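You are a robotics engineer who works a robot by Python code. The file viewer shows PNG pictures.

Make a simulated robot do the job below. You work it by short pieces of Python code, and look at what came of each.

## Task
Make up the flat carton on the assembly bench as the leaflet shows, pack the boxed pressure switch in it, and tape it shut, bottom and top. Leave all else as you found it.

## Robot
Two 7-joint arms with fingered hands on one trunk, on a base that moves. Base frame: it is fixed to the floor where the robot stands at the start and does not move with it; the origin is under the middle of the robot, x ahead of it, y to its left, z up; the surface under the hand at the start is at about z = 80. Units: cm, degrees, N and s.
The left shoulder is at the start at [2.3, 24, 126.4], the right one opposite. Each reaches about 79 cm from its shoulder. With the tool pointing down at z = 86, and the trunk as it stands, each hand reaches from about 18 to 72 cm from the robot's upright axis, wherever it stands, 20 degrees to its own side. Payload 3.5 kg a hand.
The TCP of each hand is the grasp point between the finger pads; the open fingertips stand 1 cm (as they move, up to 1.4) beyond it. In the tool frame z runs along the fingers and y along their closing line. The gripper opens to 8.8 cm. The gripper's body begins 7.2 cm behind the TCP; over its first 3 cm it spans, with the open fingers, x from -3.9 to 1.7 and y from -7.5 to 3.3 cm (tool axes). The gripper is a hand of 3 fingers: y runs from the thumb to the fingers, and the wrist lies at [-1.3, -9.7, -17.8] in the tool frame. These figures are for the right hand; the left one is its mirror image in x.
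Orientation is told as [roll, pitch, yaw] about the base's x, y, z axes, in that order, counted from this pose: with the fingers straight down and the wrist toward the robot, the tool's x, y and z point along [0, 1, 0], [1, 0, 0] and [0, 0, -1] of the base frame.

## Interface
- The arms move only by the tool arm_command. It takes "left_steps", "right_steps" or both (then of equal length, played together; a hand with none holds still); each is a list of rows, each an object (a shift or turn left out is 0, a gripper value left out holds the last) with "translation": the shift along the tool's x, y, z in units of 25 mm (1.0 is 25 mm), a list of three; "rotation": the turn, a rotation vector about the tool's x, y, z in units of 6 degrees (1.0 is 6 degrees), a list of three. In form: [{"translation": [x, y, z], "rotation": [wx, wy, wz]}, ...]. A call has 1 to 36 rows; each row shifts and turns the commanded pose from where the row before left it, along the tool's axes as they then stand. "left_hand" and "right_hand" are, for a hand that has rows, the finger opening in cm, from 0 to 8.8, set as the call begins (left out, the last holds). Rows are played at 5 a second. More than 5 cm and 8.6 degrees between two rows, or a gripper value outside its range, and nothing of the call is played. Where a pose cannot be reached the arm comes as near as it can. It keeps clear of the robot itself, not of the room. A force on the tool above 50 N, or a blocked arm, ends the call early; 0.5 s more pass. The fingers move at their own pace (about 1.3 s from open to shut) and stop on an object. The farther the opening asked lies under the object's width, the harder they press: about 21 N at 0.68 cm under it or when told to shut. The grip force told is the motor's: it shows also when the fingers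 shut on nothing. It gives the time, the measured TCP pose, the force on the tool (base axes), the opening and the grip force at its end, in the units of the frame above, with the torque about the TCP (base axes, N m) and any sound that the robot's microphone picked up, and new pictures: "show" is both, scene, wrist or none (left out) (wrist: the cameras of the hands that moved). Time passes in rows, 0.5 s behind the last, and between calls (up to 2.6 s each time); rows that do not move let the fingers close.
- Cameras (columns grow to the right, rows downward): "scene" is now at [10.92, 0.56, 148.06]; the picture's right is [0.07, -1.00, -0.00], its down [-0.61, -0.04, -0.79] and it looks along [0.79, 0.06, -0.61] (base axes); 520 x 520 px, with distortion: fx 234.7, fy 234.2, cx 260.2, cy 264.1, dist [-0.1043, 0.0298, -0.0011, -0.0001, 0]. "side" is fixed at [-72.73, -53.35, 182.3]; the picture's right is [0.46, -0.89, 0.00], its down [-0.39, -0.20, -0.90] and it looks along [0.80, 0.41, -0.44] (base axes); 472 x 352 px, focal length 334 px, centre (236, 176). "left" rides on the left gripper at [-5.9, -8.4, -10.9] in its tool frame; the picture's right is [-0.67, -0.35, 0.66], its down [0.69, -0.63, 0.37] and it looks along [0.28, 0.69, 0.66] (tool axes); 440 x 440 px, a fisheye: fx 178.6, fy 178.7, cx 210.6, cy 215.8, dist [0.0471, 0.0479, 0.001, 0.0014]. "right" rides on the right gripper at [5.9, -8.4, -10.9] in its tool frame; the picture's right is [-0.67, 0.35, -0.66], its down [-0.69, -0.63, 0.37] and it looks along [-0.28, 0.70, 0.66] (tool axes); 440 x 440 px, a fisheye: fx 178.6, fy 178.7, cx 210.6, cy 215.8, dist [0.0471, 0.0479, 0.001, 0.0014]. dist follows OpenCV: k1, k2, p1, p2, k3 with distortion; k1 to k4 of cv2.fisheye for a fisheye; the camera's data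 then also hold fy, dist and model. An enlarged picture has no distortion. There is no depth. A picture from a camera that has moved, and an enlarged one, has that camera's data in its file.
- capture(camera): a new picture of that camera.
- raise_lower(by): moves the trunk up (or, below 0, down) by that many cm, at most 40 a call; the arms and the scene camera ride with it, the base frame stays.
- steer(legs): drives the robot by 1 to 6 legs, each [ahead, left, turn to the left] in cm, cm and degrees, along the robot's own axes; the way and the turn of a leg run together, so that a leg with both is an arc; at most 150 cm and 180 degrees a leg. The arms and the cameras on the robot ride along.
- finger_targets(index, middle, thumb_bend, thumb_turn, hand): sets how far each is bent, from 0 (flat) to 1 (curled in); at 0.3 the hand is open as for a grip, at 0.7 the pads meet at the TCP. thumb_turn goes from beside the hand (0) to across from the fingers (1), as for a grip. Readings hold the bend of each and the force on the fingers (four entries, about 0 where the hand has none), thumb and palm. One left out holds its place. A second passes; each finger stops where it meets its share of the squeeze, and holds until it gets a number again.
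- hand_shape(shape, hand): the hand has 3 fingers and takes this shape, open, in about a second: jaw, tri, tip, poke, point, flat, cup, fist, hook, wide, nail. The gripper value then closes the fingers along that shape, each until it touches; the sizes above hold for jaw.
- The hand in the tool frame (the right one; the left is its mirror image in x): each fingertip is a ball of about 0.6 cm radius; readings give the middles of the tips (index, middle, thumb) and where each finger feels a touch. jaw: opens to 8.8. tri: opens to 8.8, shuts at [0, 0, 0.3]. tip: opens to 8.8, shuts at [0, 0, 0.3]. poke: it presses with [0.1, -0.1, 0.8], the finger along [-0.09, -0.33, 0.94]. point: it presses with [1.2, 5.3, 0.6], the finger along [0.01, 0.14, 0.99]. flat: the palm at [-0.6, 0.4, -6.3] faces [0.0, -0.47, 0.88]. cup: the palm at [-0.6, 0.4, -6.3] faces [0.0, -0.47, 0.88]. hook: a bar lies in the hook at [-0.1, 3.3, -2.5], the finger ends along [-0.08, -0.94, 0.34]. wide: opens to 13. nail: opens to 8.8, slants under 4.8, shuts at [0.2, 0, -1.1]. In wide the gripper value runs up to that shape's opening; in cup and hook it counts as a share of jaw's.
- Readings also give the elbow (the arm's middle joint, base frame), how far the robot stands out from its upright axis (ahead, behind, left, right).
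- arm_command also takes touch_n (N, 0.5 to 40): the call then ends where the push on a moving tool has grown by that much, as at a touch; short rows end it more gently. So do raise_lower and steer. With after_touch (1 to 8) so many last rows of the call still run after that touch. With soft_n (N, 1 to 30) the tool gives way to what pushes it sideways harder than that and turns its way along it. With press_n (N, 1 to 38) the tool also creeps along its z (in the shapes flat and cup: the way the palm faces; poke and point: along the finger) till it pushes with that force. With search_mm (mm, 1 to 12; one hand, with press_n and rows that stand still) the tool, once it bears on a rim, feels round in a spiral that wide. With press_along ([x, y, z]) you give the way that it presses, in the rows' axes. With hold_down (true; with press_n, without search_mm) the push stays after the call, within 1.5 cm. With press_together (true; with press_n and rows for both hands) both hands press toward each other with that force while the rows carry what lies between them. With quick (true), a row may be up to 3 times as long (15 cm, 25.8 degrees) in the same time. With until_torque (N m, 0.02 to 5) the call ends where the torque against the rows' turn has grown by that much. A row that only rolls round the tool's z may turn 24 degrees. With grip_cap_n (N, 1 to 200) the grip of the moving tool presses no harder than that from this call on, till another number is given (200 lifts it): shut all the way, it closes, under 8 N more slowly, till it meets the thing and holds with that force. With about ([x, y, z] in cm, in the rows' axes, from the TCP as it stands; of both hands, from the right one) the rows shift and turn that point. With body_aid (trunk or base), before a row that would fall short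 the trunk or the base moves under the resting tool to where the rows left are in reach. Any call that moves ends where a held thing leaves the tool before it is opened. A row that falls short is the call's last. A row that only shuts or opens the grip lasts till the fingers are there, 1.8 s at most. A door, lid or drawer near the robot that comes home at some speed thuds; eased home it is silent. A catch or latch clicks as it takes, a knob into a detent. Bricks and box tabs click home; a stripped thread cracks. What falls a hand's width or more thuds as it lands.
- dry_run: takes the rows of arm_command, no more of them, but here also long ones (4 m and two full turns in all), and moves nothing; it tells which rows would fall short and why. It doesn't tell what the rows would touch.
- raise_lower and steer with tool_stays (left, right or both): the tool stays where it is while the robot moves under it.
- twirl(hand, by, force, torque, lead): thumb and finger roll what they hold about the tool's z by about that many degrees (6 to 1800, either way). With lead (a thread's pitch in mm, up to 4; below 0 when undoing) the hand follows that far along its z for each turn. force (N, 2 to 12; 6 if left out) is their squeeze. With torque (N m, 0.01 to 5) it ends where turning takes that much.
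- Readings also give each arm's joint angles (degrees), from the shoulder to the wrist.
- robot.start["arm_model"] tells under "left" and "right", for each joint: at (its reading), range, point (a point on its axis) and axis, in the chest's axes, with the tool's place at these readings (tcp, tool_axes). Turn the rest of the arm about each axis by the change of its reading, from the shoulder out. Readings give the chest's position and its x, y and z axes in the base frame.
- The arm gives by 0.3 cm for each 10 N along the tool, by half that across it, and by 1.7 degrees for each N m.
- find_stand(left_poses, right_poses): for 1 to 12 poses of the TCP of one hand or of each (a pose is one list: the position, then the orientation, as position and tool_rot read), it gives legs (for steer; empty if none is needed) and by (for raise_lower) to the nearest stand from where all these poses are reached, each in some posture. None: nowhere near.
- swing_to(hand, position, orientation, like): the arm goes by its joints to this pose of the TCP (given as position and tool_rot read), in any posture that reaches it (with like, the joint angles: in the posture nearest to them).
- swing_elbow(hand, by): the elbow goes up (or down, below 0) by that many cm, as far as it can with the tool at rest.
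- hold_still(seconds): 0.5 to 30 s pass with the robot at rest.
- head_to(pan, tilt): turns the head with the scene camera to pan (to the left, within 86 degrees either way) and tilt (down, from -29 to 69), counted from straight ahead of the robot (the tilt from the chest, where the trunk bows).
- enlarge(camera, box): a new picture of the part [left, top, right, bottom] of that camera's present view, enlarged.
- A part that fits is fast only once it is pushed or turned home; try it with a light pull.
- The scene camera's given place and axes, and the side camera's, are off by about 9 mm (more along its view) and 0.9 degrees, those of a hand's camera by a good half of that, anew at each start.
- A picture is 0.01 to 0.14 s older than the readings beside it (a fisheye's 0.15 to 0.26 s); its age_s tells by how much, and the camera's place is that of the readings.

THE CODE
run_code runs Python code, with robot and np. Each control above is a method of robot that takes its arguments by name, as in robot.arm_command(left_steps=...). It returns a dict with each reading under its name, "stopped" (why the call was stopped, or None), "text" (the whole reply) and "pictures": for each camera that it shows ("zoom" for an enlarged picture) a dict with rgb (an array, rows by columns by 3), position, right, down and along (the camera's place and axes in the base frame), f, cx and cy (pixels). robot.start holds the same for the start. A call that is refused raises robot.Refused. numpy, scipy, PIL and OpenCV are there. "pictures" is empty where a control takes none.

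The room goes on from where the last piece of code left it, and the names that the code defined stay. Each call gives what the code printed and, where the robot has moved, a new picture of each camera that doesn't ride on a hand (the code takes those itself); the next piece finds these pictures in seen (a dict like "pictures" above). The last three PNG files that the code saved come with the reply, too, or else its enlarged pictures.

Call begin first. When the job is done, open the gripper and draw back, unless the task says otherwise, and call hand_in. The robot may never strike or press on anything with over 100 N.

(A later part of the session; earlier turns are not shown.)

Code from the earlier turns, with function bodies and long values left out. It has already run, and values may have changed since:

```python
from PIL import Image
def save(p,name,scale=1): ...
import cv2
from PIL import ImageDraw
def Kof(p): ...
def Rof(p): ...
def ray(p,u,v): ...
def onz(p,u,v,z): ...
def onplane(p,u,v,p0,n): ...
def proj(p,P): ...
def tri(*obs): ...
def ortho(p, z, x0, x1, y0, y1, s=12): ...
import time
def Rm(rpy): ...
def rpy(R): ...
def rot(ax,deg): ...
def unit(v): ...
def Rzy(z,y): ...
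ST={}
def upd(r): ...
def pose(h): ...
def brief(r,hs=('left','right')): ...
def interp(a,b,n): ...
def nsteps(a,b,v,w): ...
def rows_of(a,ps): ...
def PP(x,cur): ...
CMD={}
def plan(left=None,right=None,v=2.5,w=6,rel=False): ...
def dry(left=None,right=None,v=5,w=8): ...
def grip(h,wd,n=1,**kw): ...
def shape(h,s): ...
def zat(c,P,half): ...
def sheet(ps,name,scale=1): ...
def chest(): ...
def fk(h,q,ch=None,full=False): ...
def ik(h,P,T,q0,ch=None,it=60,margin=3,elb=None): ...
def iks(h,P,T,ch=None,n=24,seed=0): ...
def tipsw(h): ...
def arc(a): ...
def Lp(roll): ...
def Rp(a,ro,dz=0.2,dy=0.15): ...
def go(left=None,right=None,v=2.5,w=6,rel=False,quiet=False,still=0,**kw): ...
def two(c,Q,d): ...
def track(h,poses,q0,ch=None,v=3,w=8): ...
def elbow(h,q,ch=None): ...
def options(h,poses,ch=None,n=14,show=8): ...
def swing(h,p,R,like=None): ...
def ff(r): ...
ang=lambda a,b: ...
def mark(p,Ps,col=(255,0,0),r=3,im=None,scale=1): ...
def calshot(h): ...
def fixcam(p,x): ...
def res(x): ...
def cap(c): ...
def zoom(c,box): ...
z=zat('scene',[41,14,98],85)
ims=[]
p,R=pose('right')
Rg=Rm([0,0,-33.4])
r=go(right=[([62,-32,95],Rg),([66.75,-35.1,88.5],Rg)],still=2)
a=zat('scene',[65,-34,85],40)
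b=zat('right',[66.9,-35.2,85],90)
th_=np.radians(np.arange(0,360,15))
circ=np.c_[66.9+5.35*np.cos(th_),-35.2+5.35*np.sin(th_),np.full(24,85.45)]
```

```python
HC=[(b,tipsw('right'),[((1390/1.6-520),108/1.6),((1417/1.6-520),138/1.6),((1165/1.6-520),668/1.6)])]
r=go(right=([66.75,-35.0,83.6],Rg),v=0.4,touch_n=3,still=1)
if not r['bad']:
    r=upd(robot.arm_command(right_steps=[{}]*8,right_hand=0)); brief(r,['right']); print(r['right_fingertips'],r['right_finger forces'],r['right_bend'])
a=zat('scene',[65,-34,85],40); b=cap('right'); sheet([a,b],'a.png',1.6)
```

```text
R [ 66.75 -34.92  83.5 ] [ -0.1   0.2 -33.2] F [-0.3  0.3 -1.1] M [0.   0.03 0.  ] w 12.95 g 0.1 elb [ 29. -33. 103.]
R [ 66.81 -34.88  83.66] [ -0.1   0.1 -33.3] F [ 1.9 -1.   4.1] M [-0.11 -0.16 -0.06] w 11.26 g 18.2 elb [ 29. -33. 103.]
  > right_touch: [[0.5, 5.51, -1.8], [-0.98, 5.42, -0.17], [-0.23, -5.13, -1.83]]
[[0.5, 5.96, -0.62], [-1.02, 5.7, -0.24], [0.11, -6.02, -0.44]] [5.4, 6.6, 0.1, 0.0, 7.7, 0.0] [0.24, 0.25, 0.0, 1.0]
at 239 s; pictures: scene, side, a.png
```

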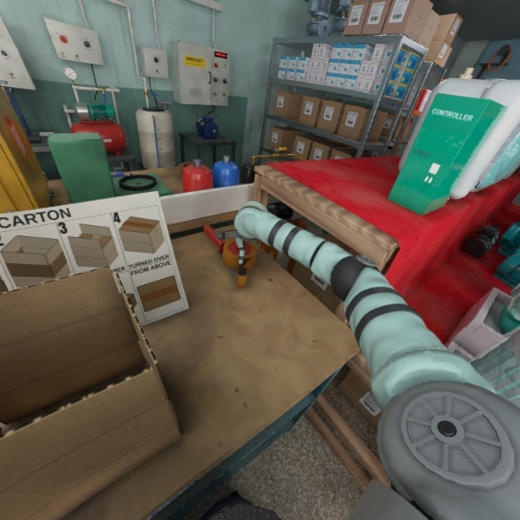

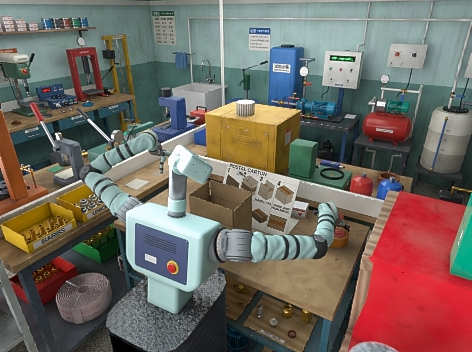

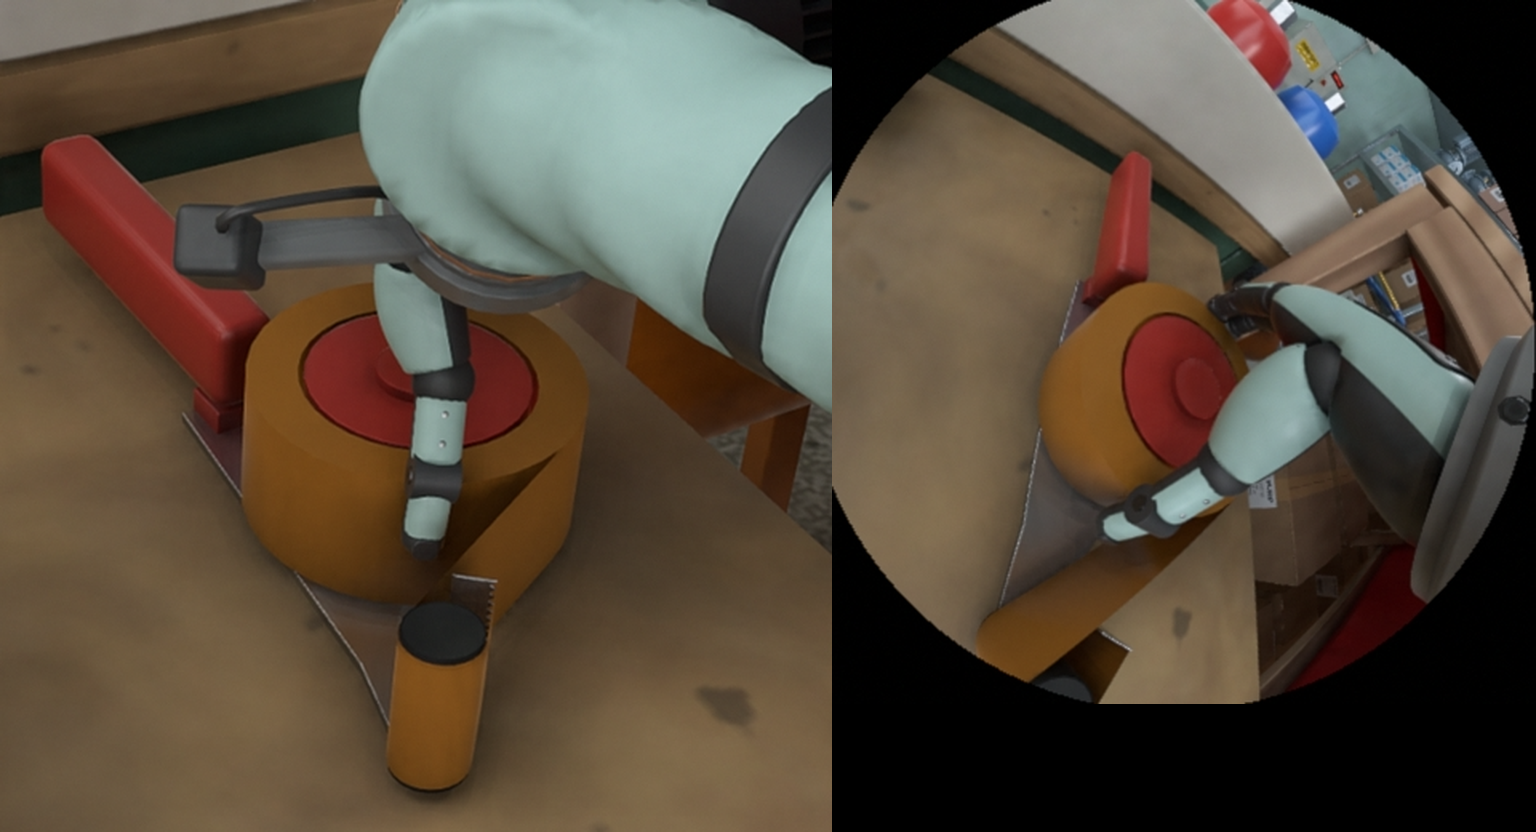

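```python
ims=[]
for zz in (84.0,84.5,85.2):
    r=go(right=([66.75,-35.0,zz],Rg),v=0.15,rel=True,still=4); print(r['right_fingertips'],r['right_finger forces'])
    ims.append(zat('scene',[67,-34,85],40))
    if r['bad']: break
sheet(ims,'a.png')
```

```text
R [ 66.76 -34.98  83.77] [  0.   -0.1 -33.2] F [ 1.2 -1.6  0.1] M [-0.11 -0.18 -0.09] w 10.6 g 20.5 elb [ 29. -33. 103.]
  > right_touch: [[0.5, 5.39, -1.39], [-0.92, 5.1, 0.17], [0.02, -5.32, -1.72]]
[[0.43, 5.87, -0.36], [-1.01, 5.45, 0.06], [0.14, -5.8, -0.33]] [10.7, 11.2, 0.1, 0.0, 20.8, 0.0]
R [ 66.73 -35.12  84.2 ] [ -0.1   0.3 -33.1] F [-0.8  0.4 -5. ] M [-0.02  0.05 -0.03] w 10.57 g 20.7 elb [ 29. -33. 103.]
  > right_touch: [[0.56, 5.35, -1.34], [-0.91, 5.21, 0.05], [0.01, -5.32, -1.7]]
[[0.63, 5.72, -0.43], [-0.92, 5.41, 0.18], [0.0, -5.75, -0.27]] [11.6, 11.4, 0.0, 0.0, 22.4, 0.0]
R [ 66.77 -34.96  84.88] [ -0.1   0.3 -33.1] F [-0.1  0.5 -4.4] M [0.02 0.05 0.  ] w 10.52 g 21.2 elb [ 29. -33. 104.]
  > right_touch: [[0.55, 5.44, -1.38], [-1.0, 5.2, 0.1], [0.02, -5.32, -1.73]]
[[0.52, 5.66, -0.37], [-1.05, 5.47, 0.07], [0.06, -5.81, -0.28]] [11.9, 12.0, 0.0, 0.1, 23.1, 0.0]
at 245 s; pictures: scene, side, a.png
```

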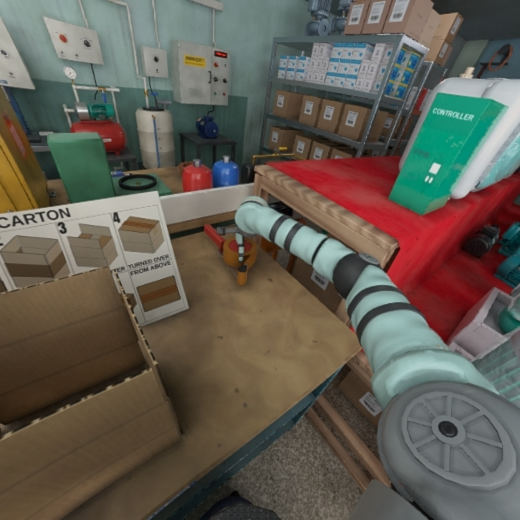

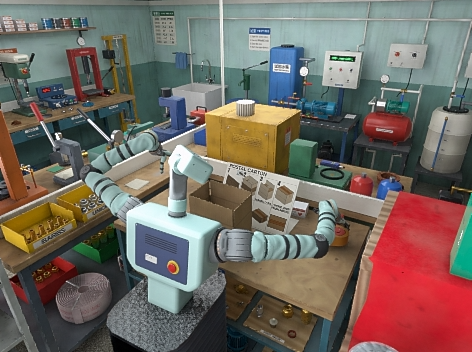

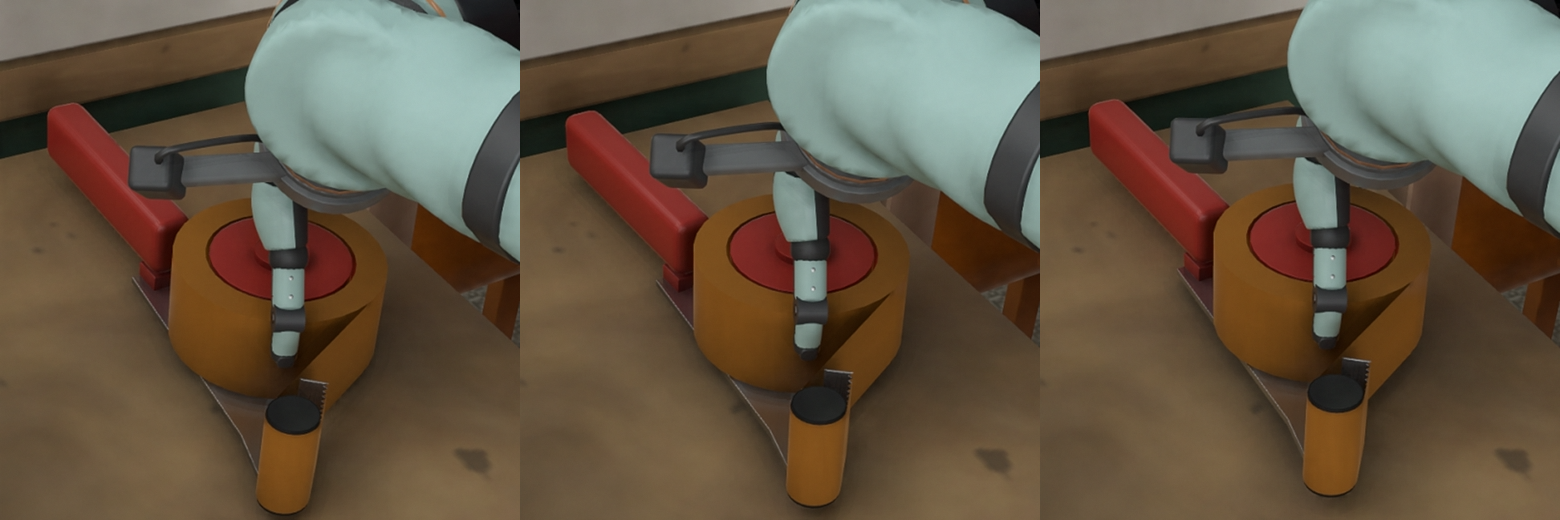

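```python
ims=[]
for zz in (86.2,87.5):
    r=go(right=([66.75,-35.0,zz],Rg),v=0.2,rel=True,still=4); print(r['right_fingertips'],r['right_finger forces'])
    ims.append(zat('scene',[67,-34,85],40))
    if r['bad']: break
r=upd(robot.hold_still(seconds=5)); brief(r,['right'])
ims.append(zat('scene',[67,-34,85],40))
sheet(ims,'a.png')
save(cap('right'),'b.png',1.6)
```

```text
R [ 66.87 -34.96  86.03] [ -0.1   0.3 -33.1] F [-0.2 -0.3 -3.1] M [-0.01  0.08  0.05] w 10.51 g 20.7 elb [ 29. -33. 104.]
  > right_touch: [[0.47, 5.5, -1.4], [-1.08, 5.24, 0.02], [0.02, -5.28, -1.71]]
[[0.52, 5.66, -0.37], [-1.05, 5.47, 0.07], [0.06, -5.81, -0.28]] [11.9, 12.1, 0.0, 0.1, 23.0, 0.1]
R [ 66.83 -35.04  87.16] [ -0.1   0.3 -33.1] F [-0.2 -0.1 -3.8] M [-0.01  0.05 -0.01] w 10.52 g 20.9 elb [ 29. -34. 104.]
  > right_touch: [[0.53, 5.39, -1.34], [-1.01, 5.21, 0.11], [0.03, -5.29, -1.72]]
[[0.52, 5.66, -0.37], [-1.05, 5.47, 0.07], [0.01, -5.86, -0.35]] [11.9, 12.0, 0.0, 0.1, 22.9, 0.0]
R [ 66.83 -35.04  87.16] [ -0.1   0.3 -33.1] F [ 0.   0.1 -4.3] M [ 0.    0.05 -0.01] w 10.52 g 21.3 elb [ 29. -34. 104.]
  > right_touch: [[0.51, 5.43, -1.36], [-1.01, 5.23, 0.1], [-0.06, -5.35, -1.8]]
at 254 s; pictures: scene, side, a.png, b.png
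```

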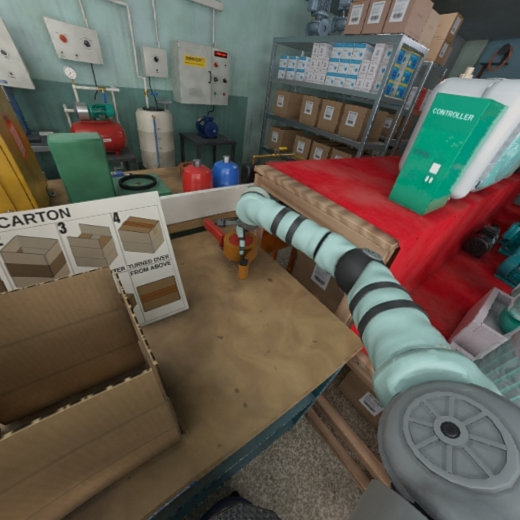

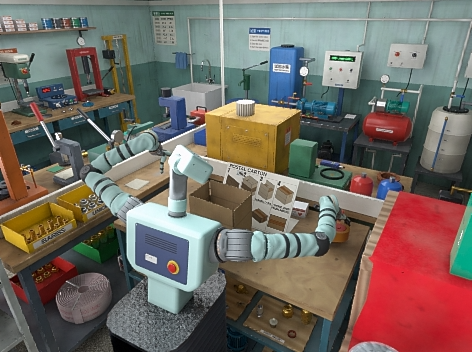

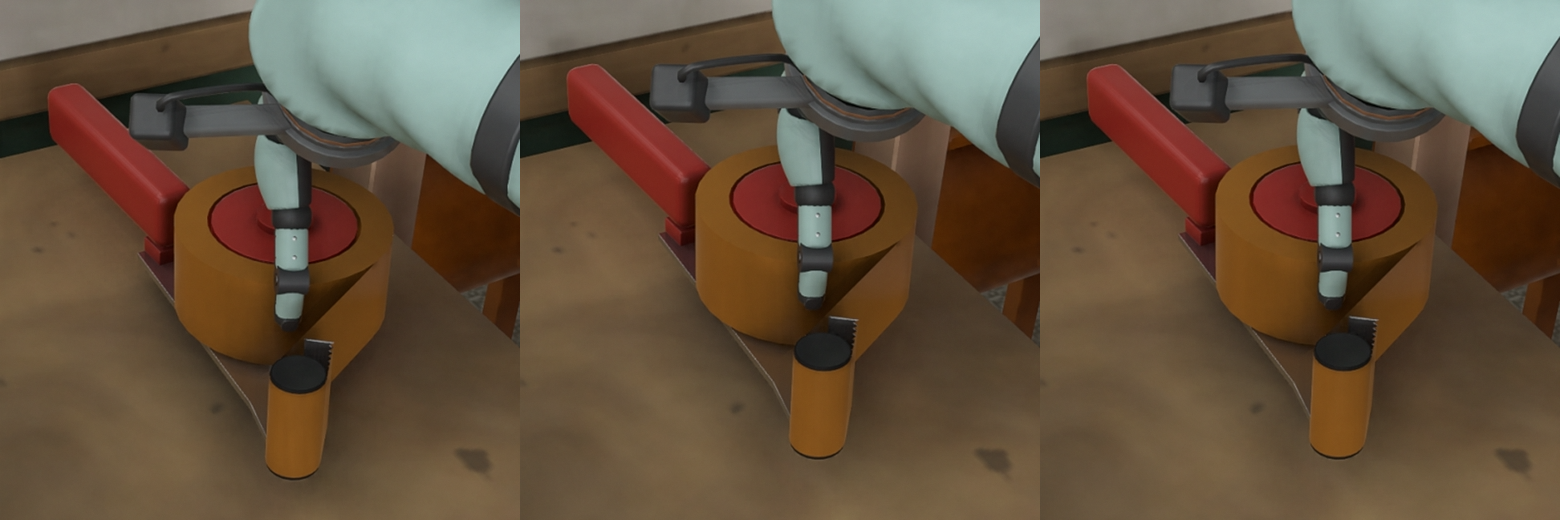

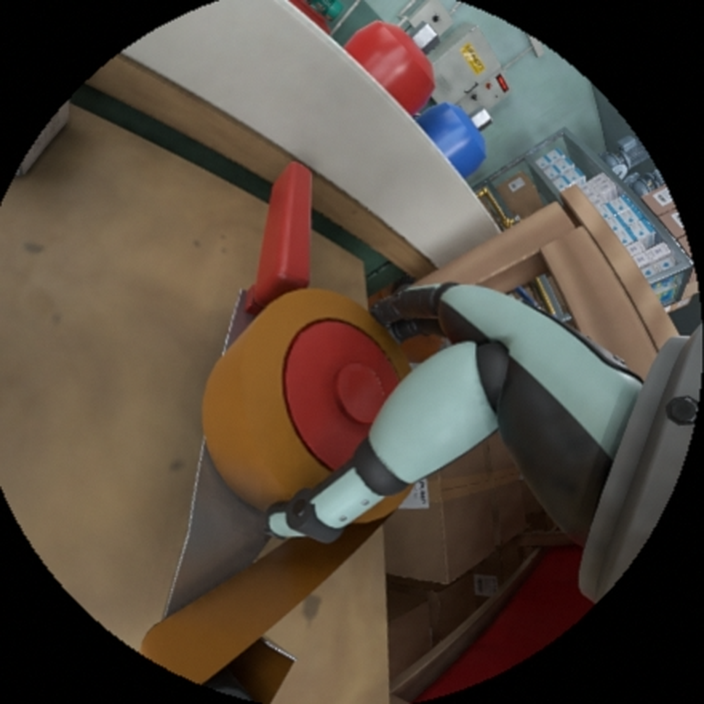

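```python
from scipy.interpolate import interp1d
_tr=np.array([[11.5,-2.3,137.9,0.3],[0,-1.6,126.35,2.25],[-10,0.82,116.54,7.09],[-20,5.14,105.58,15.14],[-30,10.51,93.51,25.79]])
def chest_at(bx,by,hd,tr):
    x,z_,a=[float(interp1d(_tr[:,0],_tr[:,i],kind='quadratic')(tr)) for i in (1,2,3)]
    Z=rot('z',hd); return np.array([bx,by,0])+Z@np.array([x,0,z_]),Z@rot('y',a)
ZU=np.array([0,0,1.])
def gunpose(c,gam,s,h,psi,top,beta=30.6,lat=0):
    t=np.array([-np.cos(np.radians(gam)),np.sin(np.radians(gam)),0]); n=np.cross(t,ZU)
    dirv=lambda e: np.cos(np.radians(e))*t+np.sin(np.radians(e))*ZU
    ro=np.array([c[0],c[1],top])+s*t+h*ZU+lat*n
    return ro+12*dirv(psi+30.6)-0.7*n, Rzy(n,dirv(psi+beta))
STK=[(-16,-4.5,92),(-13.45,-4.5,90),(-13.45,0,90),(-12.2,1.25,85),(0,1.25,70),(12.2,1.25,40),(13.45,0,35),(13.45,-4.5,35),(13.45,-4.5,75)]
t0=time.time()
for top in (98.6,90.4):
  for gam in (15,30,45):
    for tr in (0,-10):
      for dy in (0,):
        ch=chest_at(0,0,0,tr); poses=[gunpose((42,dy),gam,*k,top) for k in STK]
        print('top',top,'gam',gam,'tr',tr); o=options('right',poses,ch,n=7,show=2)
print(time.time()-t0)
```

```text
top 98.6 gam 15 tr 0
top 98.6 gam 15 tr -10
0.0 margin 7 [ 47.  -2.  22.  62. -90.  69. 100.] -> [-11. -15. -15. 128. -98.  66.  96.] elb [ 26. -20.  94.] [ -2. -16.  88.]
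0.03 margin 5 [ 46.  21. -20.  62. -27.  49.  82.] -> [  4.  22. -34. 129. -36.  24.  70.] elb [ 27. -31.  96.] [  6. -34.  88.]
top 98.6 gam 30 tr 0
0.0 margin 24 [ 32.  12.  -7.  53. -35.  57.  66.] -> [-12.   2. -31. 108. -45.  42.  46.] elb [ 21. -28. 102.] [ -3. -24.  96.]
0.0 margin 23 [ 36.  23. -30.  54.  -1.  56.  50.] -> [ -3.  14. -42. 108. -12.  36.  22.] elb [ 22. -32. 104.] [  1. -29.  97.]
top 98.6 gam 30 tr -10
0.01 margin 5 [ 32.  21. -11.  83. -26.  30.  82.] -> [ -3.   9. -38. 129. -43.  15.  60.] elb [ 21. -32.  92.] [  1. -27.  86.]
0.02 margin 5 [ 34.  31. -23.  83.   7.  30.  58.] -> [  1.  14. -41. 129. -10.  12.  32.] elb [ 22. -36.  94.] [  3. -29.  86.]
top 98.6 gam 45 tr 0
0.01 margin 13 [ 17.   8.  -1.  76. -30.  41.  62.] -> [-18. -10. -33. 104. -44.  41.  28.] elb [ 13. -28.  98.] [ -5. -17.  98.]
0.0 margin 11 [ 17.   6.   2.  76. -36.  42.  65.] -> [-19. -12. -31. 104. -48.  42.  30.] elb [ 13. -27.  98.] [ -6. -16.  98.]
top 98.6 gam 45 tr -10
0.02 margin 10 [ 19.  16.  -4. 100. -27.  17.  79.] -> [-15.  -9. -40. 125. -55.  19.  48.] elb [ 14. -31.  88.] [ -4. -17.  88.]
0.02 margin 10 [ 19.  15.  -3. 100. -28.  17.  80.] -> [-15. -10. -40. 125. -56.  19.  49.] elb [ 14. -31.  88.] [ -4. -17.  88.]
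top 90.4 gam 15 tr 0
top 90.4 gam 15 tr -10
0.01 margin 18 [ 48.  15. -18.  41. -33.  68.  68.] -> [ -2.  17. -32. 114. -41.  44.  57.] elb [ 28. -27.  96.] [  2. -31.  87.]
0.01 margin 17 [ 57.  27. -60.  42.  17.  72.  49.] -> [ 17.  37. -56. 115.  16.  44.   8.] elb [ 30. -31. 100.] [ 12. -40.  91.]
top 90.4 gam 30 tr 0
top 90.4 gam 30 tr -10
0.01 margin 17 [ 31.  15.  -8.  68. -32.  48.  71.] -> [-10.   5. -34. 115. -43.  37.  46.] elb [ 20. -30.  91.] [ -2. -25.  87.]
0.01 margin 17 [ 34.  26. -26.  68.  -0.  47.  52.] -> [ -3.  14. -41. 115. -14.  32.  23.] elb [ 22. -34.  93.] [  2. -30.  87.]
top 90.4 gam 45 tr 0
0.01 margin 11 [ 22.   7.   0.  52. -32.  63.  47.] -> [-15. -12. -27.  85. -44.  60.  16.] elb [ 16. -26.  99.] [ -4. -16.  98.]
0.0 margin 9 [ 22.   5.   4.  52. -38.  63.  49.] -> [-17. -14. -24.  85. -50.  61.  19.] elb [ 16. -26.  99.] [ -4. -15.  98.]
top 90.4 gam 45 tr -10
0.0 margin 13 [ 17.   9.  -1.  86. -31.  35.  67.] -> [-18. -10. -35. 111. -45.  38.  29.] elb [ 13. -28.  87.] [ -5. -17.  88.]
0.0 margin 13 [ 17.   9.   0.  86. -33.  35.  68.] -> [-18. -10. -35. 111. -47.  38.  30.] elb [ 13. -28.  87.] [ -5. -17.  89.]
11.30349850654602
at 254 s; pictures: none, as the robot has not moved
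```

```python
print(ST['right_joint angles'])
GAM=40; CB=(41.5,-5)
for top,tr in ((98.6,-8),(90.4,-8)):
    ch=chest_at(0,0,0,tr); st=[gunpose(CB,GAM,*k,top) for k in STK]
    pick=[(np.array([66.75,-35,83.6]),Rg),(np.array([64,-35,92]),Rg),(np.array([54,-30,100]),Rm([0,0,15])),(np.array([54,-28,106]),Rm([0,-45,50])),gunpose(CB,GAM,-19,0,85,top)]
    print(top); o=options('right',pick+st,ch,n=12,show=8)
print(np.round(o[0][2]))
```

```text
[63.7, 63.1, -40.6, 65.0, 71.1, -79.9, 71.4]
98.6
0.01 margin 6 [ 56.  35. -35.  50.  45. -74.  77.] -> [-24. -14. -26. 128. 121. -43. -86.] elb [ 30. -35. 105.] [ -7. -15.  92.]
0.02 margin 6 [ 60.  40. -52.  51.  54. -69.  82.] -> [ -18.   -2.  -30.  128.  132.  -29. -102.] elb [ 31. -37. 107.] [ -6. -21.  90.]
0.03 margin 4 [  90.   40. -129.   51.   94.  -38.   94.] -> [  59.   42. -102.  130.   61.  102.  -80.] elb [ 35. -33. 118.] [ 29. -38. 105.]
0.02 margin 3 [  93.   36. -142.   50.  103.  -32.   92.] -> [  59.   42. -102.  130.   61.  101.  -80.] elb [ 35. -31. 119.] [ 29. -38. 105.]
3.89 margin 3 [  74.   45.  -88.   51. -138.   57. -119.] -> [  86.   29. -129.  129.   -8. -156. -157.] elb [ 32. -37. 113.] [ 36. -28. 114.]
3.89 margin 3 [  69.   44.  -75.   51. -147.   62. -125.] -> [  86.   29. -129.  129.   -8. -156. -157.] elb [ 32. -37. 111.] [ 36. -28. 114.]
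3.89 margin 3 [  64.   42.  -61.   51. -157.   67. -132.] -> [  86.   29. -129.  129.   -8. -156. -157.] elb [ 31. -37. 109.] [ 36. -28. 114.]
3.89 margin 3 [  93.   37. -141.   51.  -93.   32. -104.] -> [  86.   29. -129.  129.   -8. -156. -157.] elb [ 35. -31. 119.] [ 36. -28. 114.]
90.4
0.02 margin 11 [ 60.  40. -52.  51.  54. -69.  82.] -> [ -24.  -12.  -21.  113.  141.  -55. -101.] elb [ 31. -37. 107.] [ -7. -16.  91.]
0.03 margin 9 [  90.   40. -129.   51.   94.  -38.   94.] -> [  49.   38. -103.  115.   51.  102.  -71.] elb [ 35. -33. 118.] [ 26. -37. 100.]
0.02 margin 3 [  93.   36. -142.   50.  103.  -32.   92.] -> [  49.   38. -103.  115.   51.  101.  -71.] elb [ 35. -31. 119.] [ 25. -37. 100.]
0.01 margin 3 [ 56.  35. -35.  50.  45. -74.  77.] -> [-27. -20. -17. 112. 135. -64. -92.] elb [ 30. -35. 105.] [ -8. -12.  93.]
4.12 margin 3 [  74.   45.  -88.   51. -138.   57. -119.] -> [  75.   24. -131.  114.  -14. -155. -153.] elb [ 32. -37. 113.] [ 34. -28. 108.]
4.12 margin 3 [  69.   44.  -75.   51. -147.   62. -125.] -> [  75.   24. -131.  114.  -14. -155. -153.] elb [ 32. -37. 111.] [ 34. -28. 108.]
4.12 margin 3 [  64.   42.  -61.   51. -157.   67. -132.] -> [  75.   24. -131.  114.  -14. -155. -153.] elb [ 31. -37. 109.] [ 34. -28. 108.]
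4.12 margin 3 [  93.   37. -141.   51.  -93.   32. -104.] -> [  75.   24. -131.  114.  -14. -155. -153.] elb [ 35. -31. 119.] [ 34. -28. 108.]
[[  60.   40.  -52.   51.   54.  -69.   82.]
 [  60.   51.  -47.   72.   64.  -88.   91.]
 [  51.   73.  -38.  104.   88.  -74.   48.]
 [  24.   59.   -4.   97.  131.  -49.  -40.]
 [  25.   10.   13.   77.  151.  -52.  -72.]
 [  21.    6.   13.   74.  153.  -53.  -73.]
 [  17.    4.   11.   80.  151.  -52.  -74.]
 [  17.    7.    9.   89.  146.  -43.  -70.]
 [  15.    6.    7.   94.  144.  -43.  -71.]
 [  -2.   -4.   -5.  114.  135.  -47.  -83.]
 [ -23.   -9.  -26.  125.  123.  -63. -108.]
 [ -25.   -9.  -28.  123.  123.  -67. -114.]
 [ -25.   -9.  -26.  115.  131.  -72. -121.]
 [ -24.  -12.  -21.  113.  141.  -55. -101.]]
at 254 s; pictures: none, as the robot has not moved
```

```python
nn=np.array([np.sin(np.radians(GAM)),np.cos(np.radians(GAM)),0])
Rup=Rzy(nn,[0,0,1])
test=[([64,-33,93],Rg),([54,-27,100],Rm([0,0,15])),([52,-24,105],Rm([0,-45,50])),([52,-22,106],Rup)]
dry(right=test)
H0=cap('right')
r=go(right=test[:2],v=1.2,w=4,rel=True,still=2); H1=cap('right')
if not r['bad']: r=go(right=test[2:],v=1.2,w=4,rel=True,still=3); print(r['right_finger forces'],r['right_joint angles'])
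H2=cap('right'); sheet([H0,H1,H2],'a.png',1.2)
U1=zat('scene',[52,-21,106],95); save(U1,'b.png',2)
```

```text
every row is in reach
right fingertips at the last pose, as now bent (base frame): [[51.3, -21.8, 111.8], [52.7, -22.4, 111.6], [51.8, -22.0, 100.2]]
R [ 54.27 -26.9   99.94] [-0.1 -0.1 15. ] F [ 0.  -0.2 -4.3] M [-0.04  0.02 -0.02] w 10.44 g 20.5 elb [ 18. -40. 112.]
  > right_touch: [[0.39, 5.38, -1.27], [-0.97, 5.26, 0.15], [0.05, -5.31, -1.6]]
R [ 52.02 -21.98 105.81] [ 42.6 -89.4   7.4] F [-0.2  0.1 -4.1] M [-0.07 -0.01  0.  ] w 10.24 g 21.7 elb [ 18. -25.  84.]
  > right_touch: [[0.38, 5.31, -1.24], [-0.96, 5.13, 0.22], [-0.06, -5.38, -1.54]]
[9.1, 11.0, 0.1, 0.0, 23.3, 0.0] [25.9, 24.9, 34.3, 97.0, 151.1, -70.9, -50.9]
at 265 s; pictures: scene, side, a.png, b.png
```

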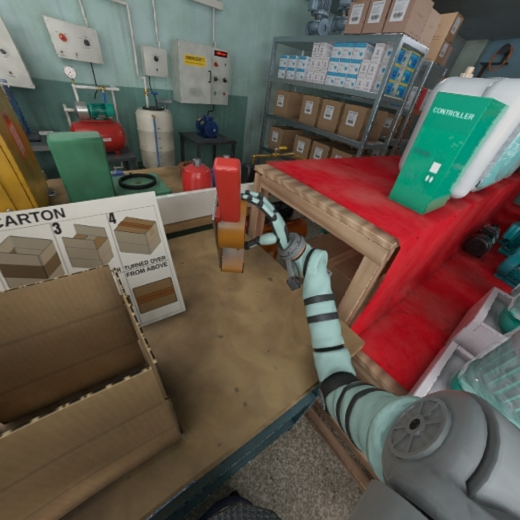

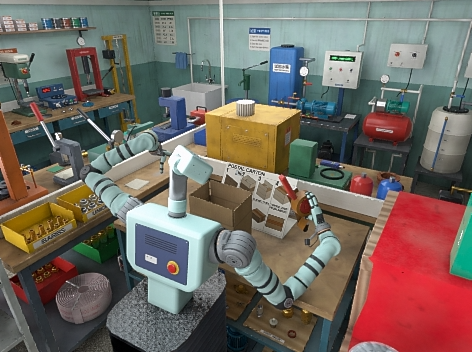

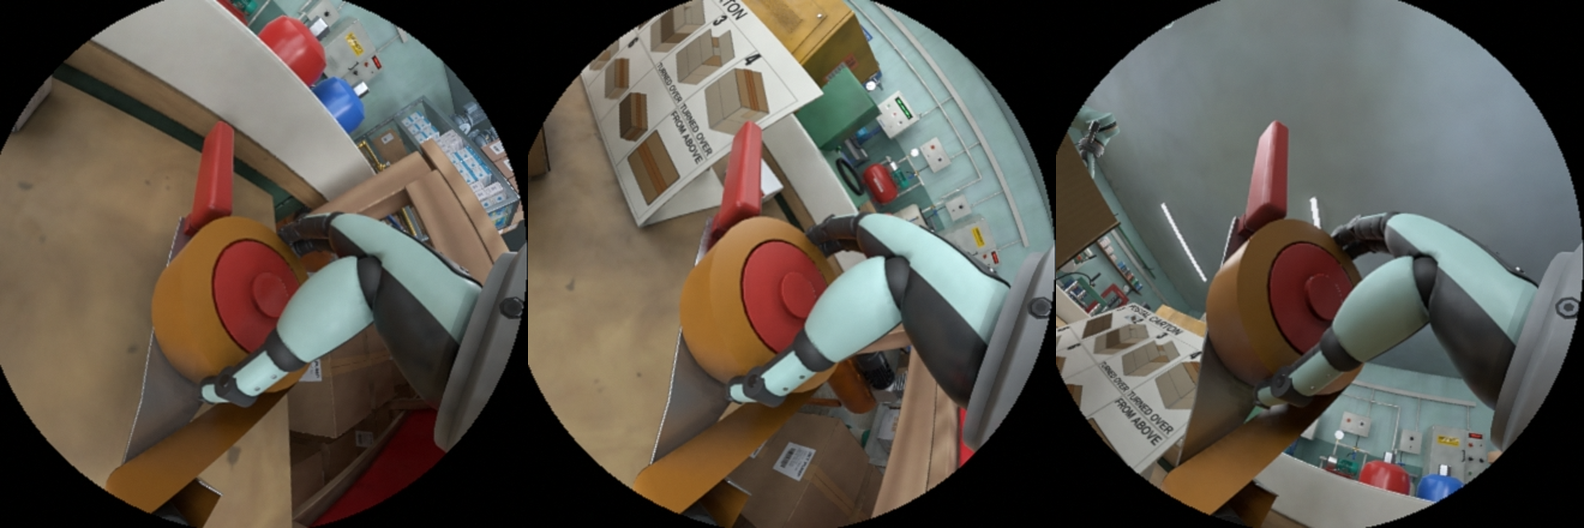

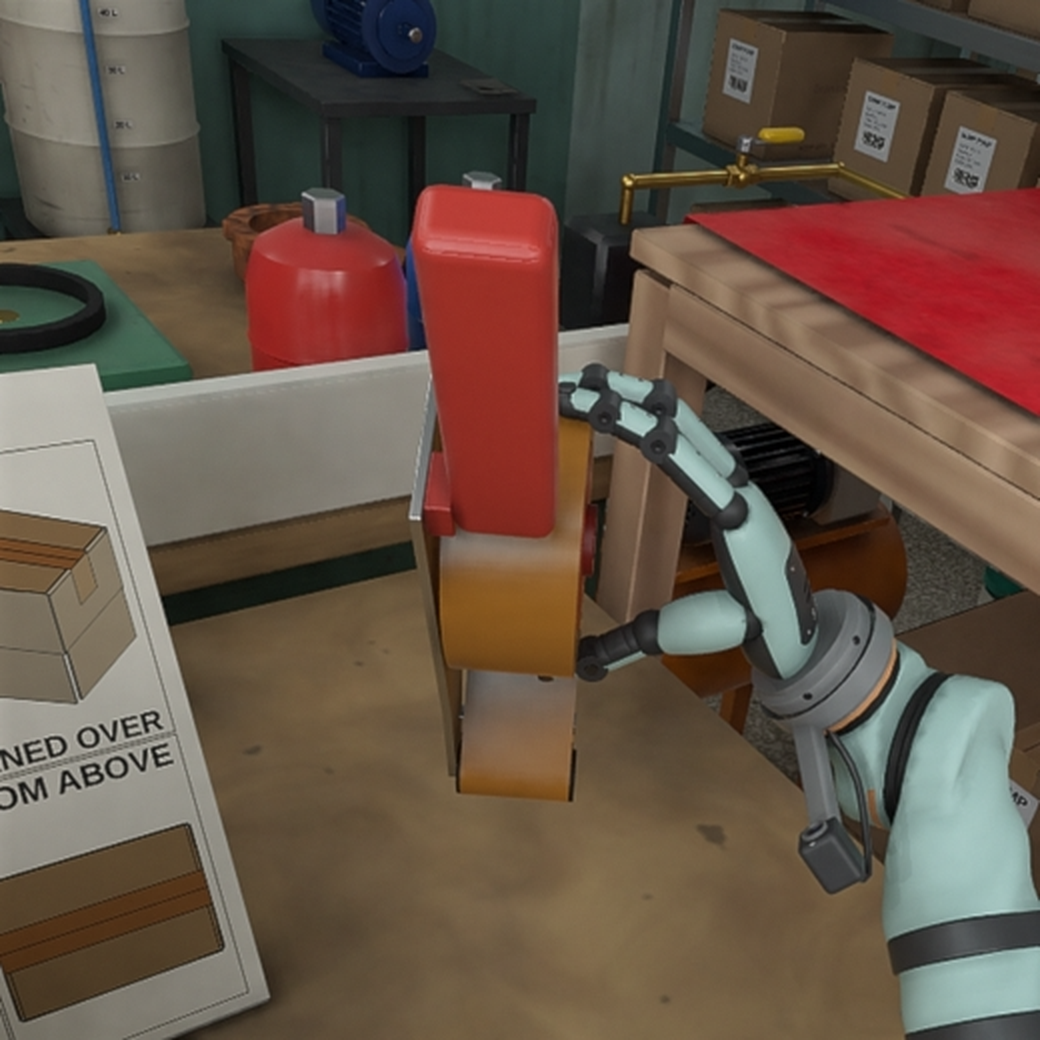

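```python
r=go(right=[([52,-24,105],Rm([0,-45,50])),([54,-27,100],Rm([0,0,15])),([64,-33,93],Rg),([66.75,-35,87],Rg)],v=1.2,w=4,rel=True,still=1)
if not r['bad']:
    r=go(right=([66.75,-35,83.4],Rg),v=0.2,rel=True,touch_n=5,still=0)
    print(r['right_finger forces'])
```

```text
R [ 66.82 -34.83  86.76] [  0.    0.2 -33.4] F [ 0.3 -0.1 -3.7] M [-0.02  0.05  0.  ] w 10.29 g 21.4 elb [ 29. -33. 104.]
  > right_touch: [[0.34, 5.33, -0.97], [-0.98, 5.16, 0.23], [0.12, -5.3, -1.33]]
STOPPED: stopped in row 16 (right hand): the force on the tool changed by as much as was asked; the commanded pose now lies on the row's line, as far along as the tool got
R [ 66.75 -34.98  84.2 ] [  0.   -0.4 -33.5] F [-0.1 -0.1 -2.7] M [-0.08 -0.11  0.  ] w 10.31 g 21.1 elb [ 29. -33. 102.]
  > right_touch: [[0.3, 5.23, -0.9], [-0.95, 5.12, 0.27], [-0.04, -5.4, -1.36]]
[5.9, 10.7, 0.1, 0.1, 15.5, 0.1]
at 278 s; pictures: scene, side
```

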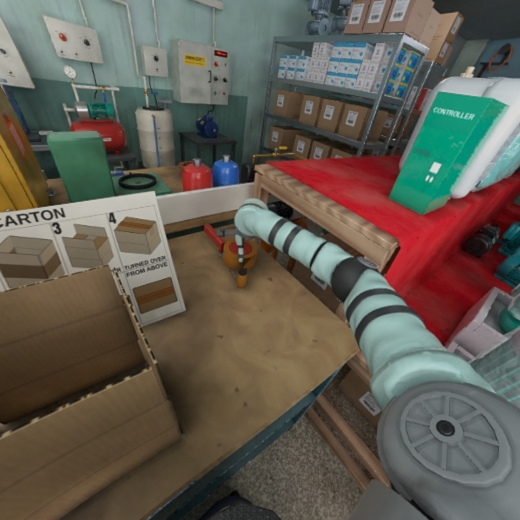

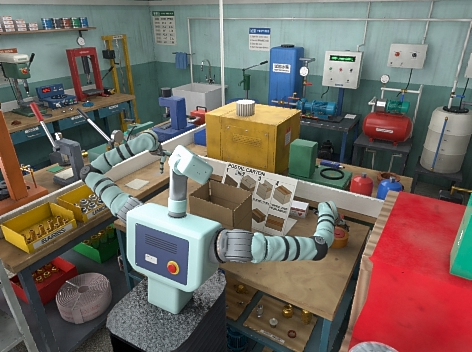

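```python
r=go(right=([66.75,-35,83.95],Rg),v=0.1,still=2)
r=upd(robot.arm_command(right_steps=[{}]*6,right_hand=13)); brief(r,['right'])
go(right=[([66.75,-35,90],Rg),([54,-26,102],Rg)],v=1.5)
r=upd(robot.raise_lower(by=16,tool_stays='both')); CMD.clear()
r=upd(robot.head_to(pan=-10,tilt=52))
a=zat('scene',[68,-34,85],45)
mark(a,np.r_[circ,[[56.9,-28.6,85.6]]],scale=1.5).save('a.png')
```

```text
R [ 66.7  -34.99  84.15] [  0.1  -0.1 -33.2] F [ 2.3 -0.6  3. ] M [-0.2  -0.28 -0.06] w 10.3 g 20.8 elb [ 29. -33. 102.]
  > right_touch: [[0.41, 5.31, -0.96], [-0.89, 5.12, 0.19], [-0.02, -5.45, -1.27]]
R [ 66.79 -34.96  84.22] [  0.   -0.3 -33.2] F [ 0.1 -0.2  0.1] M [-0.01 -0.02  0.  ] w 12.99 g 0.0 elb [ 29. -33. 102.]
R [ 54.22 -25.97 101.91] [  0.1   0.6 -33.1] F [-0.2 -0.3 -0.9] M [0.05 0.01 0.03] w 12.99 g 0.0 elb [ 23. -38. 112.]
at 291 s; pictures: scene, side, a.png
```

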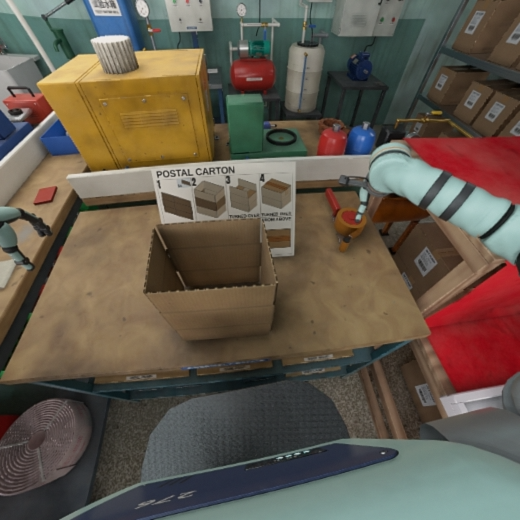

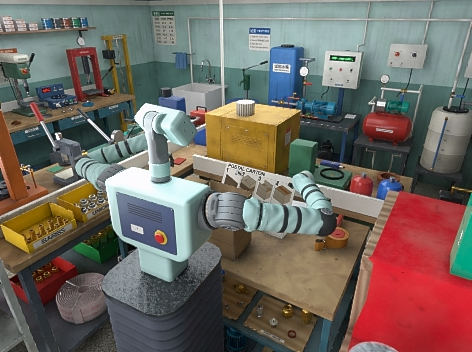

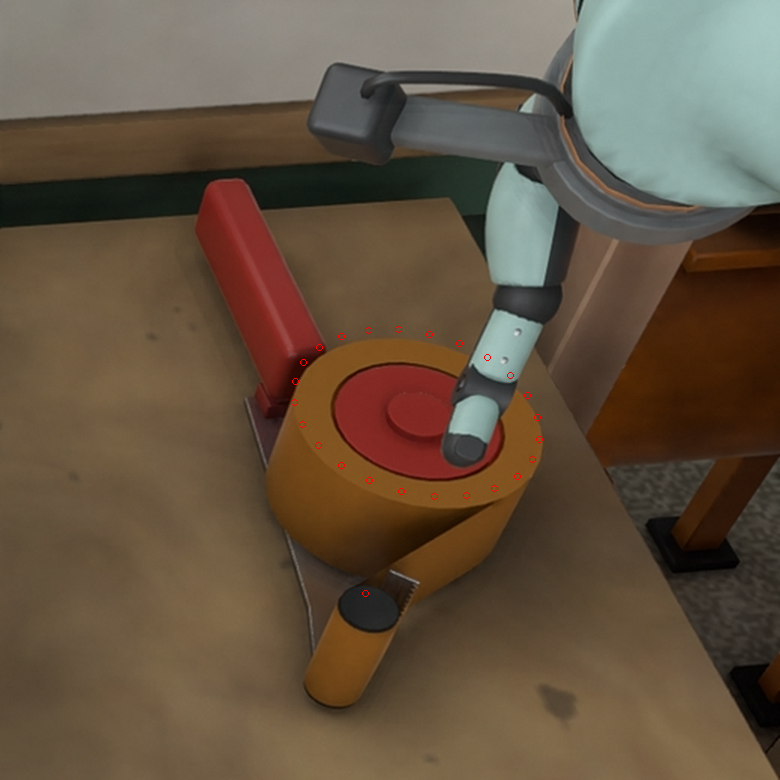

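```python
shape('right','jaw')
go(left=([42,40,116],Rm([0,0,-45])),right=([46,-14,116],Rm([0,0,-45])),quiet=True)
r=upd(robot.steer(legs=[[0,-10,0]])); print(r['robot x, y, heading']); CMD.clear()
r=upd(robot.head_to(pan=5,tilt=52))
z=zat('scene',[41,14,100],85); ortho(z,106.8,26,56,-4,32,26).save('a.png')
```

```text
[0.03, 1.96, -0.0]
at 298 s; pictures: scene, side, a.png
```

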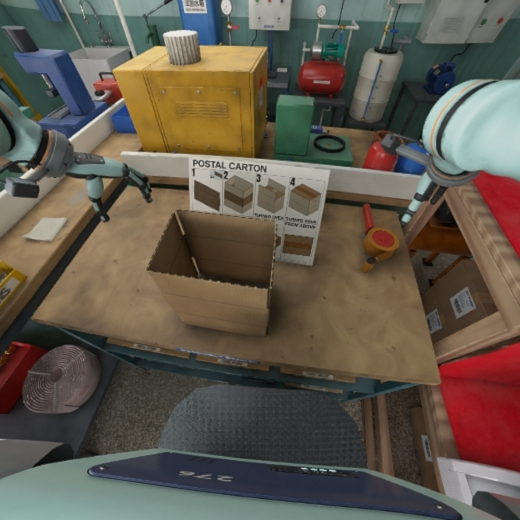

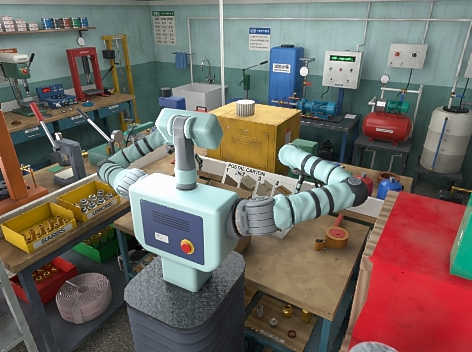

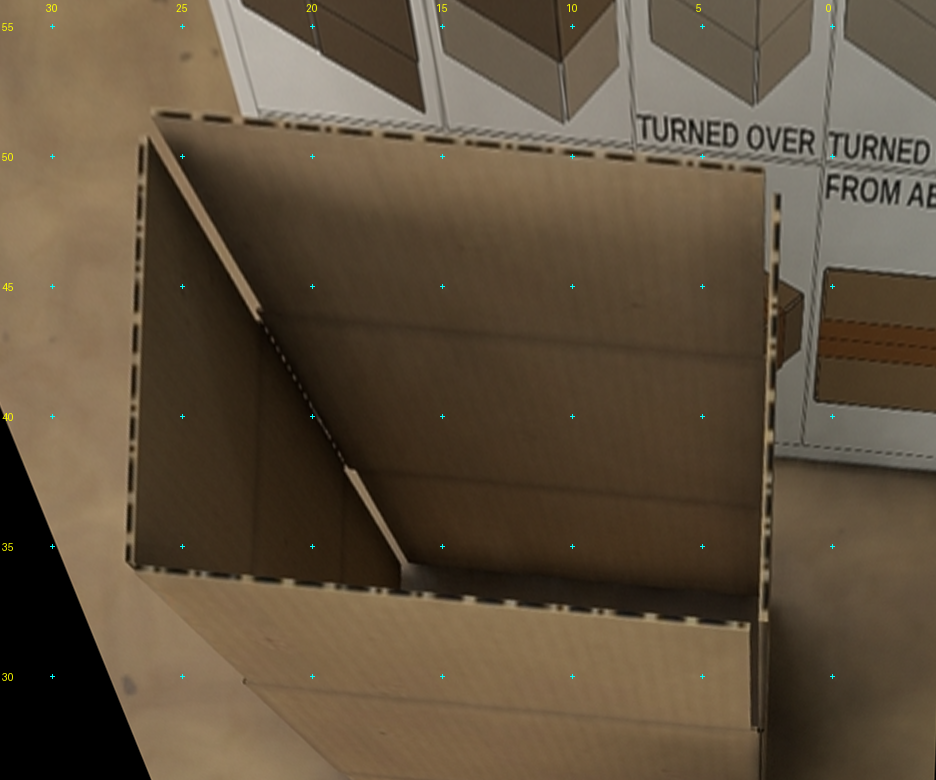

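```python
def carry(c,aL,aS,zz,half=12.2):
    e=rot('z',aL)@np.array([0,1,0.]); R=Rm([0,0,-90+aS]); c=np.array([c[0],c[1],zz])
    return dict(left=(c+half*e,R),right=(c-half*e,R))
cs=[carry((41.4,14.55),-5,-1.8,112),carry((41.4,14.55),-5,-1.8,104.3),carry((41.4,14.55),-5,-5,106),carry((40.5,5),22,22,106),carry((41,-5),50,50,106),carry((41,-5),50,50,104.3)]
dry(left=[s['left'] for s in cs],right=[s['right'] for s in cs])
```

```text
right hand would fall short: row 5, 6, 7, 8, 9 (row 5: the arm would meet the robot's body; short by 1.0 cm and 2.0 degrees; another posture of the arm reaches the last pose; with body_aid the robot looks for a place from which the rows are in reach)
left fingertips at the last pose, as now bent (base frame): [[34.3, -0.2, 104.1], [35.3, 0.8, 104.2], [28.4, 5.4, 104.2]]
right fingertips at the last pose, as now bent (base frame): [[54.3, -15.6, 103.9], [53.5, -16.8, 103.9], [46.4, -9.7, 104.1]]
at 298 s; pictures: scene, side
```

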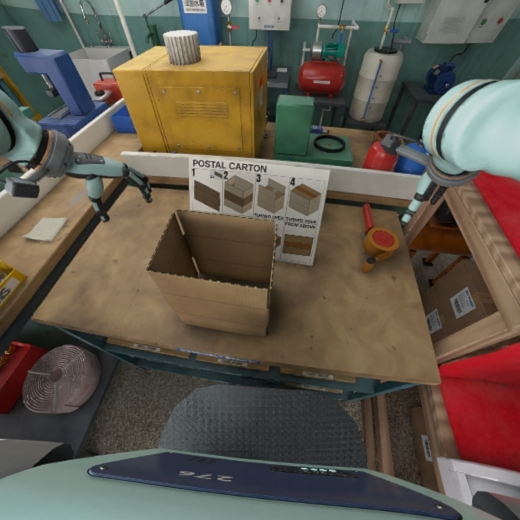

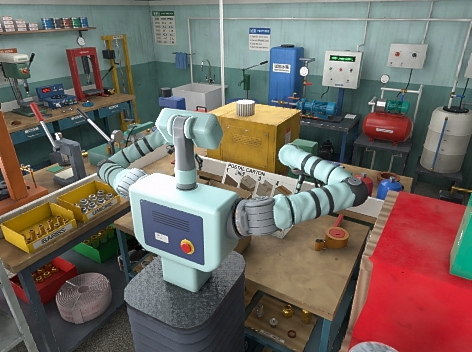

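```python
def carry(c,aL,aS,zz,half=12.2):
    e=rot('z',aL)@np.array([0,1,0.]); c=np.array([c[0],c[1],zz])
    return dict(left=(c+half*e,Rm([0,0,-90+aS])),right=(c-half*e,Rm([0,0,90+aS])))
cs=[carry((41.4,14.55),-5,-1.8,112),carry((41.4,14.55),-5,-1.8,104.3),carry((41.4,14.55),-5,-5,106),carry((40.5,5),22,22,106),carry((41,-5),50,50,106),carry((41,-5),50,50,104.3)]
dry(left=[s['left'] for s in cs],right=[([44,-14,116],Rm([0,0,20]))]+[s['right'] for s in cs][:])
print(ST['left_joint angles'],ST['right_joint angles'])
o=options('right',[s['right'] for s in cs],n=8,show=4)
```

```text
every row is in reach
left fingertips at the last pose, as now bent (base frame): [[34.3, -0.2, 104.1], [35.3, 0.8, 104.2], [28.4, 5.4, 104.2]]
right fingertips at the last pose, as now bent (base frame): [[46.2, -10.2, 104.0], [47.0, -9.0, 104.0], [54.1, -16.1, 104.2]]
[34.8, 74.2, -9.0, 117.7, 119.0, -93.2, 26.5] [78.7, 68.7, -59.8, 119.4, 116.4, -138.9, 159.1]
0.03 margin 31 [  65.   36.  -43.  106. -123.   94.  138.] -> [  78.   38.  -68.   55. -102.  121.   32.] elb [ 31. -32. 119.] [ 33. -31. 124.]
0.03 margin 21 [  78.   46.  -61.  107. -104.   73.  146.] -> [ 83.  40. -81.  56. -88. 114.  32.] elb [ 32. -34. 126.] [ 33. -31. 127.]
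0.01 margin 8 [  58.   27.  -32.  106.  113. -109.   20.] -> [  67.   29.  -36.   55.  153. -148.  -42.] elb [ 30. -29. 114.] [ 32. -29. 118.]
at 298 s; pictures: scene, side
```

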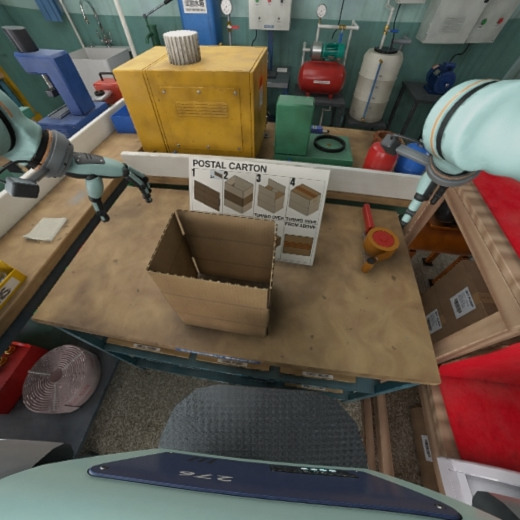

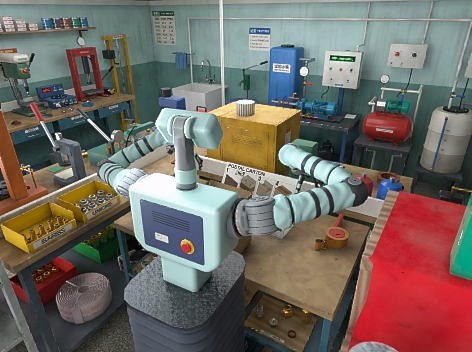

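```python
go(right=([44,-14,116],Rm([0,0,20])),quiet=True)
r=go(**cs[0],left_hand=4,right_hand=4,still=2)
r=go(**cs[1],v=0.8,touch_n=3,rel=True,still=1)
if not r['bad']:
    r=upd(robot.arm_command(left_steps=[{}]*8,right_steps=[{}]*8,left_hand=0,right_hand=0,grip_cap_n=9)); brief(r); ff(r)
save(zat('scene',[41,14,104],100),'a.png',1.6)
```

```text
L [ 42.31  26.49 112.14] [  0.   -0.4 -91.6] F [ 0.6  0.4 -0.6] M [-0.01  0.04  0.01] w 4.0 g 0.0 elb [ 21.  49. 118.]
R [ 40.41   2.4  112.09] [-0.2  0.  88. ] F [-0.4  0.1 -1.2] M [0.02 0.   0.  ] w 3.96 g 0.1 elb [ 30. -30. 116.]
L [ 42.47  26.46 104.35] [  0.   -0.4 -91.7] F [-0.3 -0.2 -0.5] M [-0.01  0.02 -0.02] w 4.0 g 0.0 elb [ 19.  49. 113.]
R [ 40.41   2.36 104.43] [-0.2  0.  88. ] F [-0.7  0.1 -0.1] M [ 0.02  0.02 -0.01] w 3.96 g 0.0 elb [ 27. -30. 110.]
L [ 42.52  26.49 104.48] [  0.   -0.4 -91.7] F [ 0.3 -0.8  0.7] M [-0.02  0.    0.11] w 0.0 g 8.6 elb [ 19.  48. 114.]
R [ 40.4    2.36 104.44] [-0.2  0.  88. ] F [ 0.   1.2 -0.2] M [ 0.02  0.01 -0.02] w 0.0 g 8.3 elb [ 27. -30. 110.]
  > left_touch: [[-0.51, -0.21, 0.34], [0.92, -0.1, 0.34], [-0.02, -0.49, 0.3]]
  > right_touch: [[0.5, -0.14, 0.43], [-0.87, -0.11, 0.31], [0.01, -0.36, 0.19]]
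   ff [9.9, 1.1, 0.1, 0.0, 10.3, 0.0] [5.9, 2.4, 0.0, 0.1, 7.4, 0.0]
at 312 s; pictures: scene, side, a.png
```

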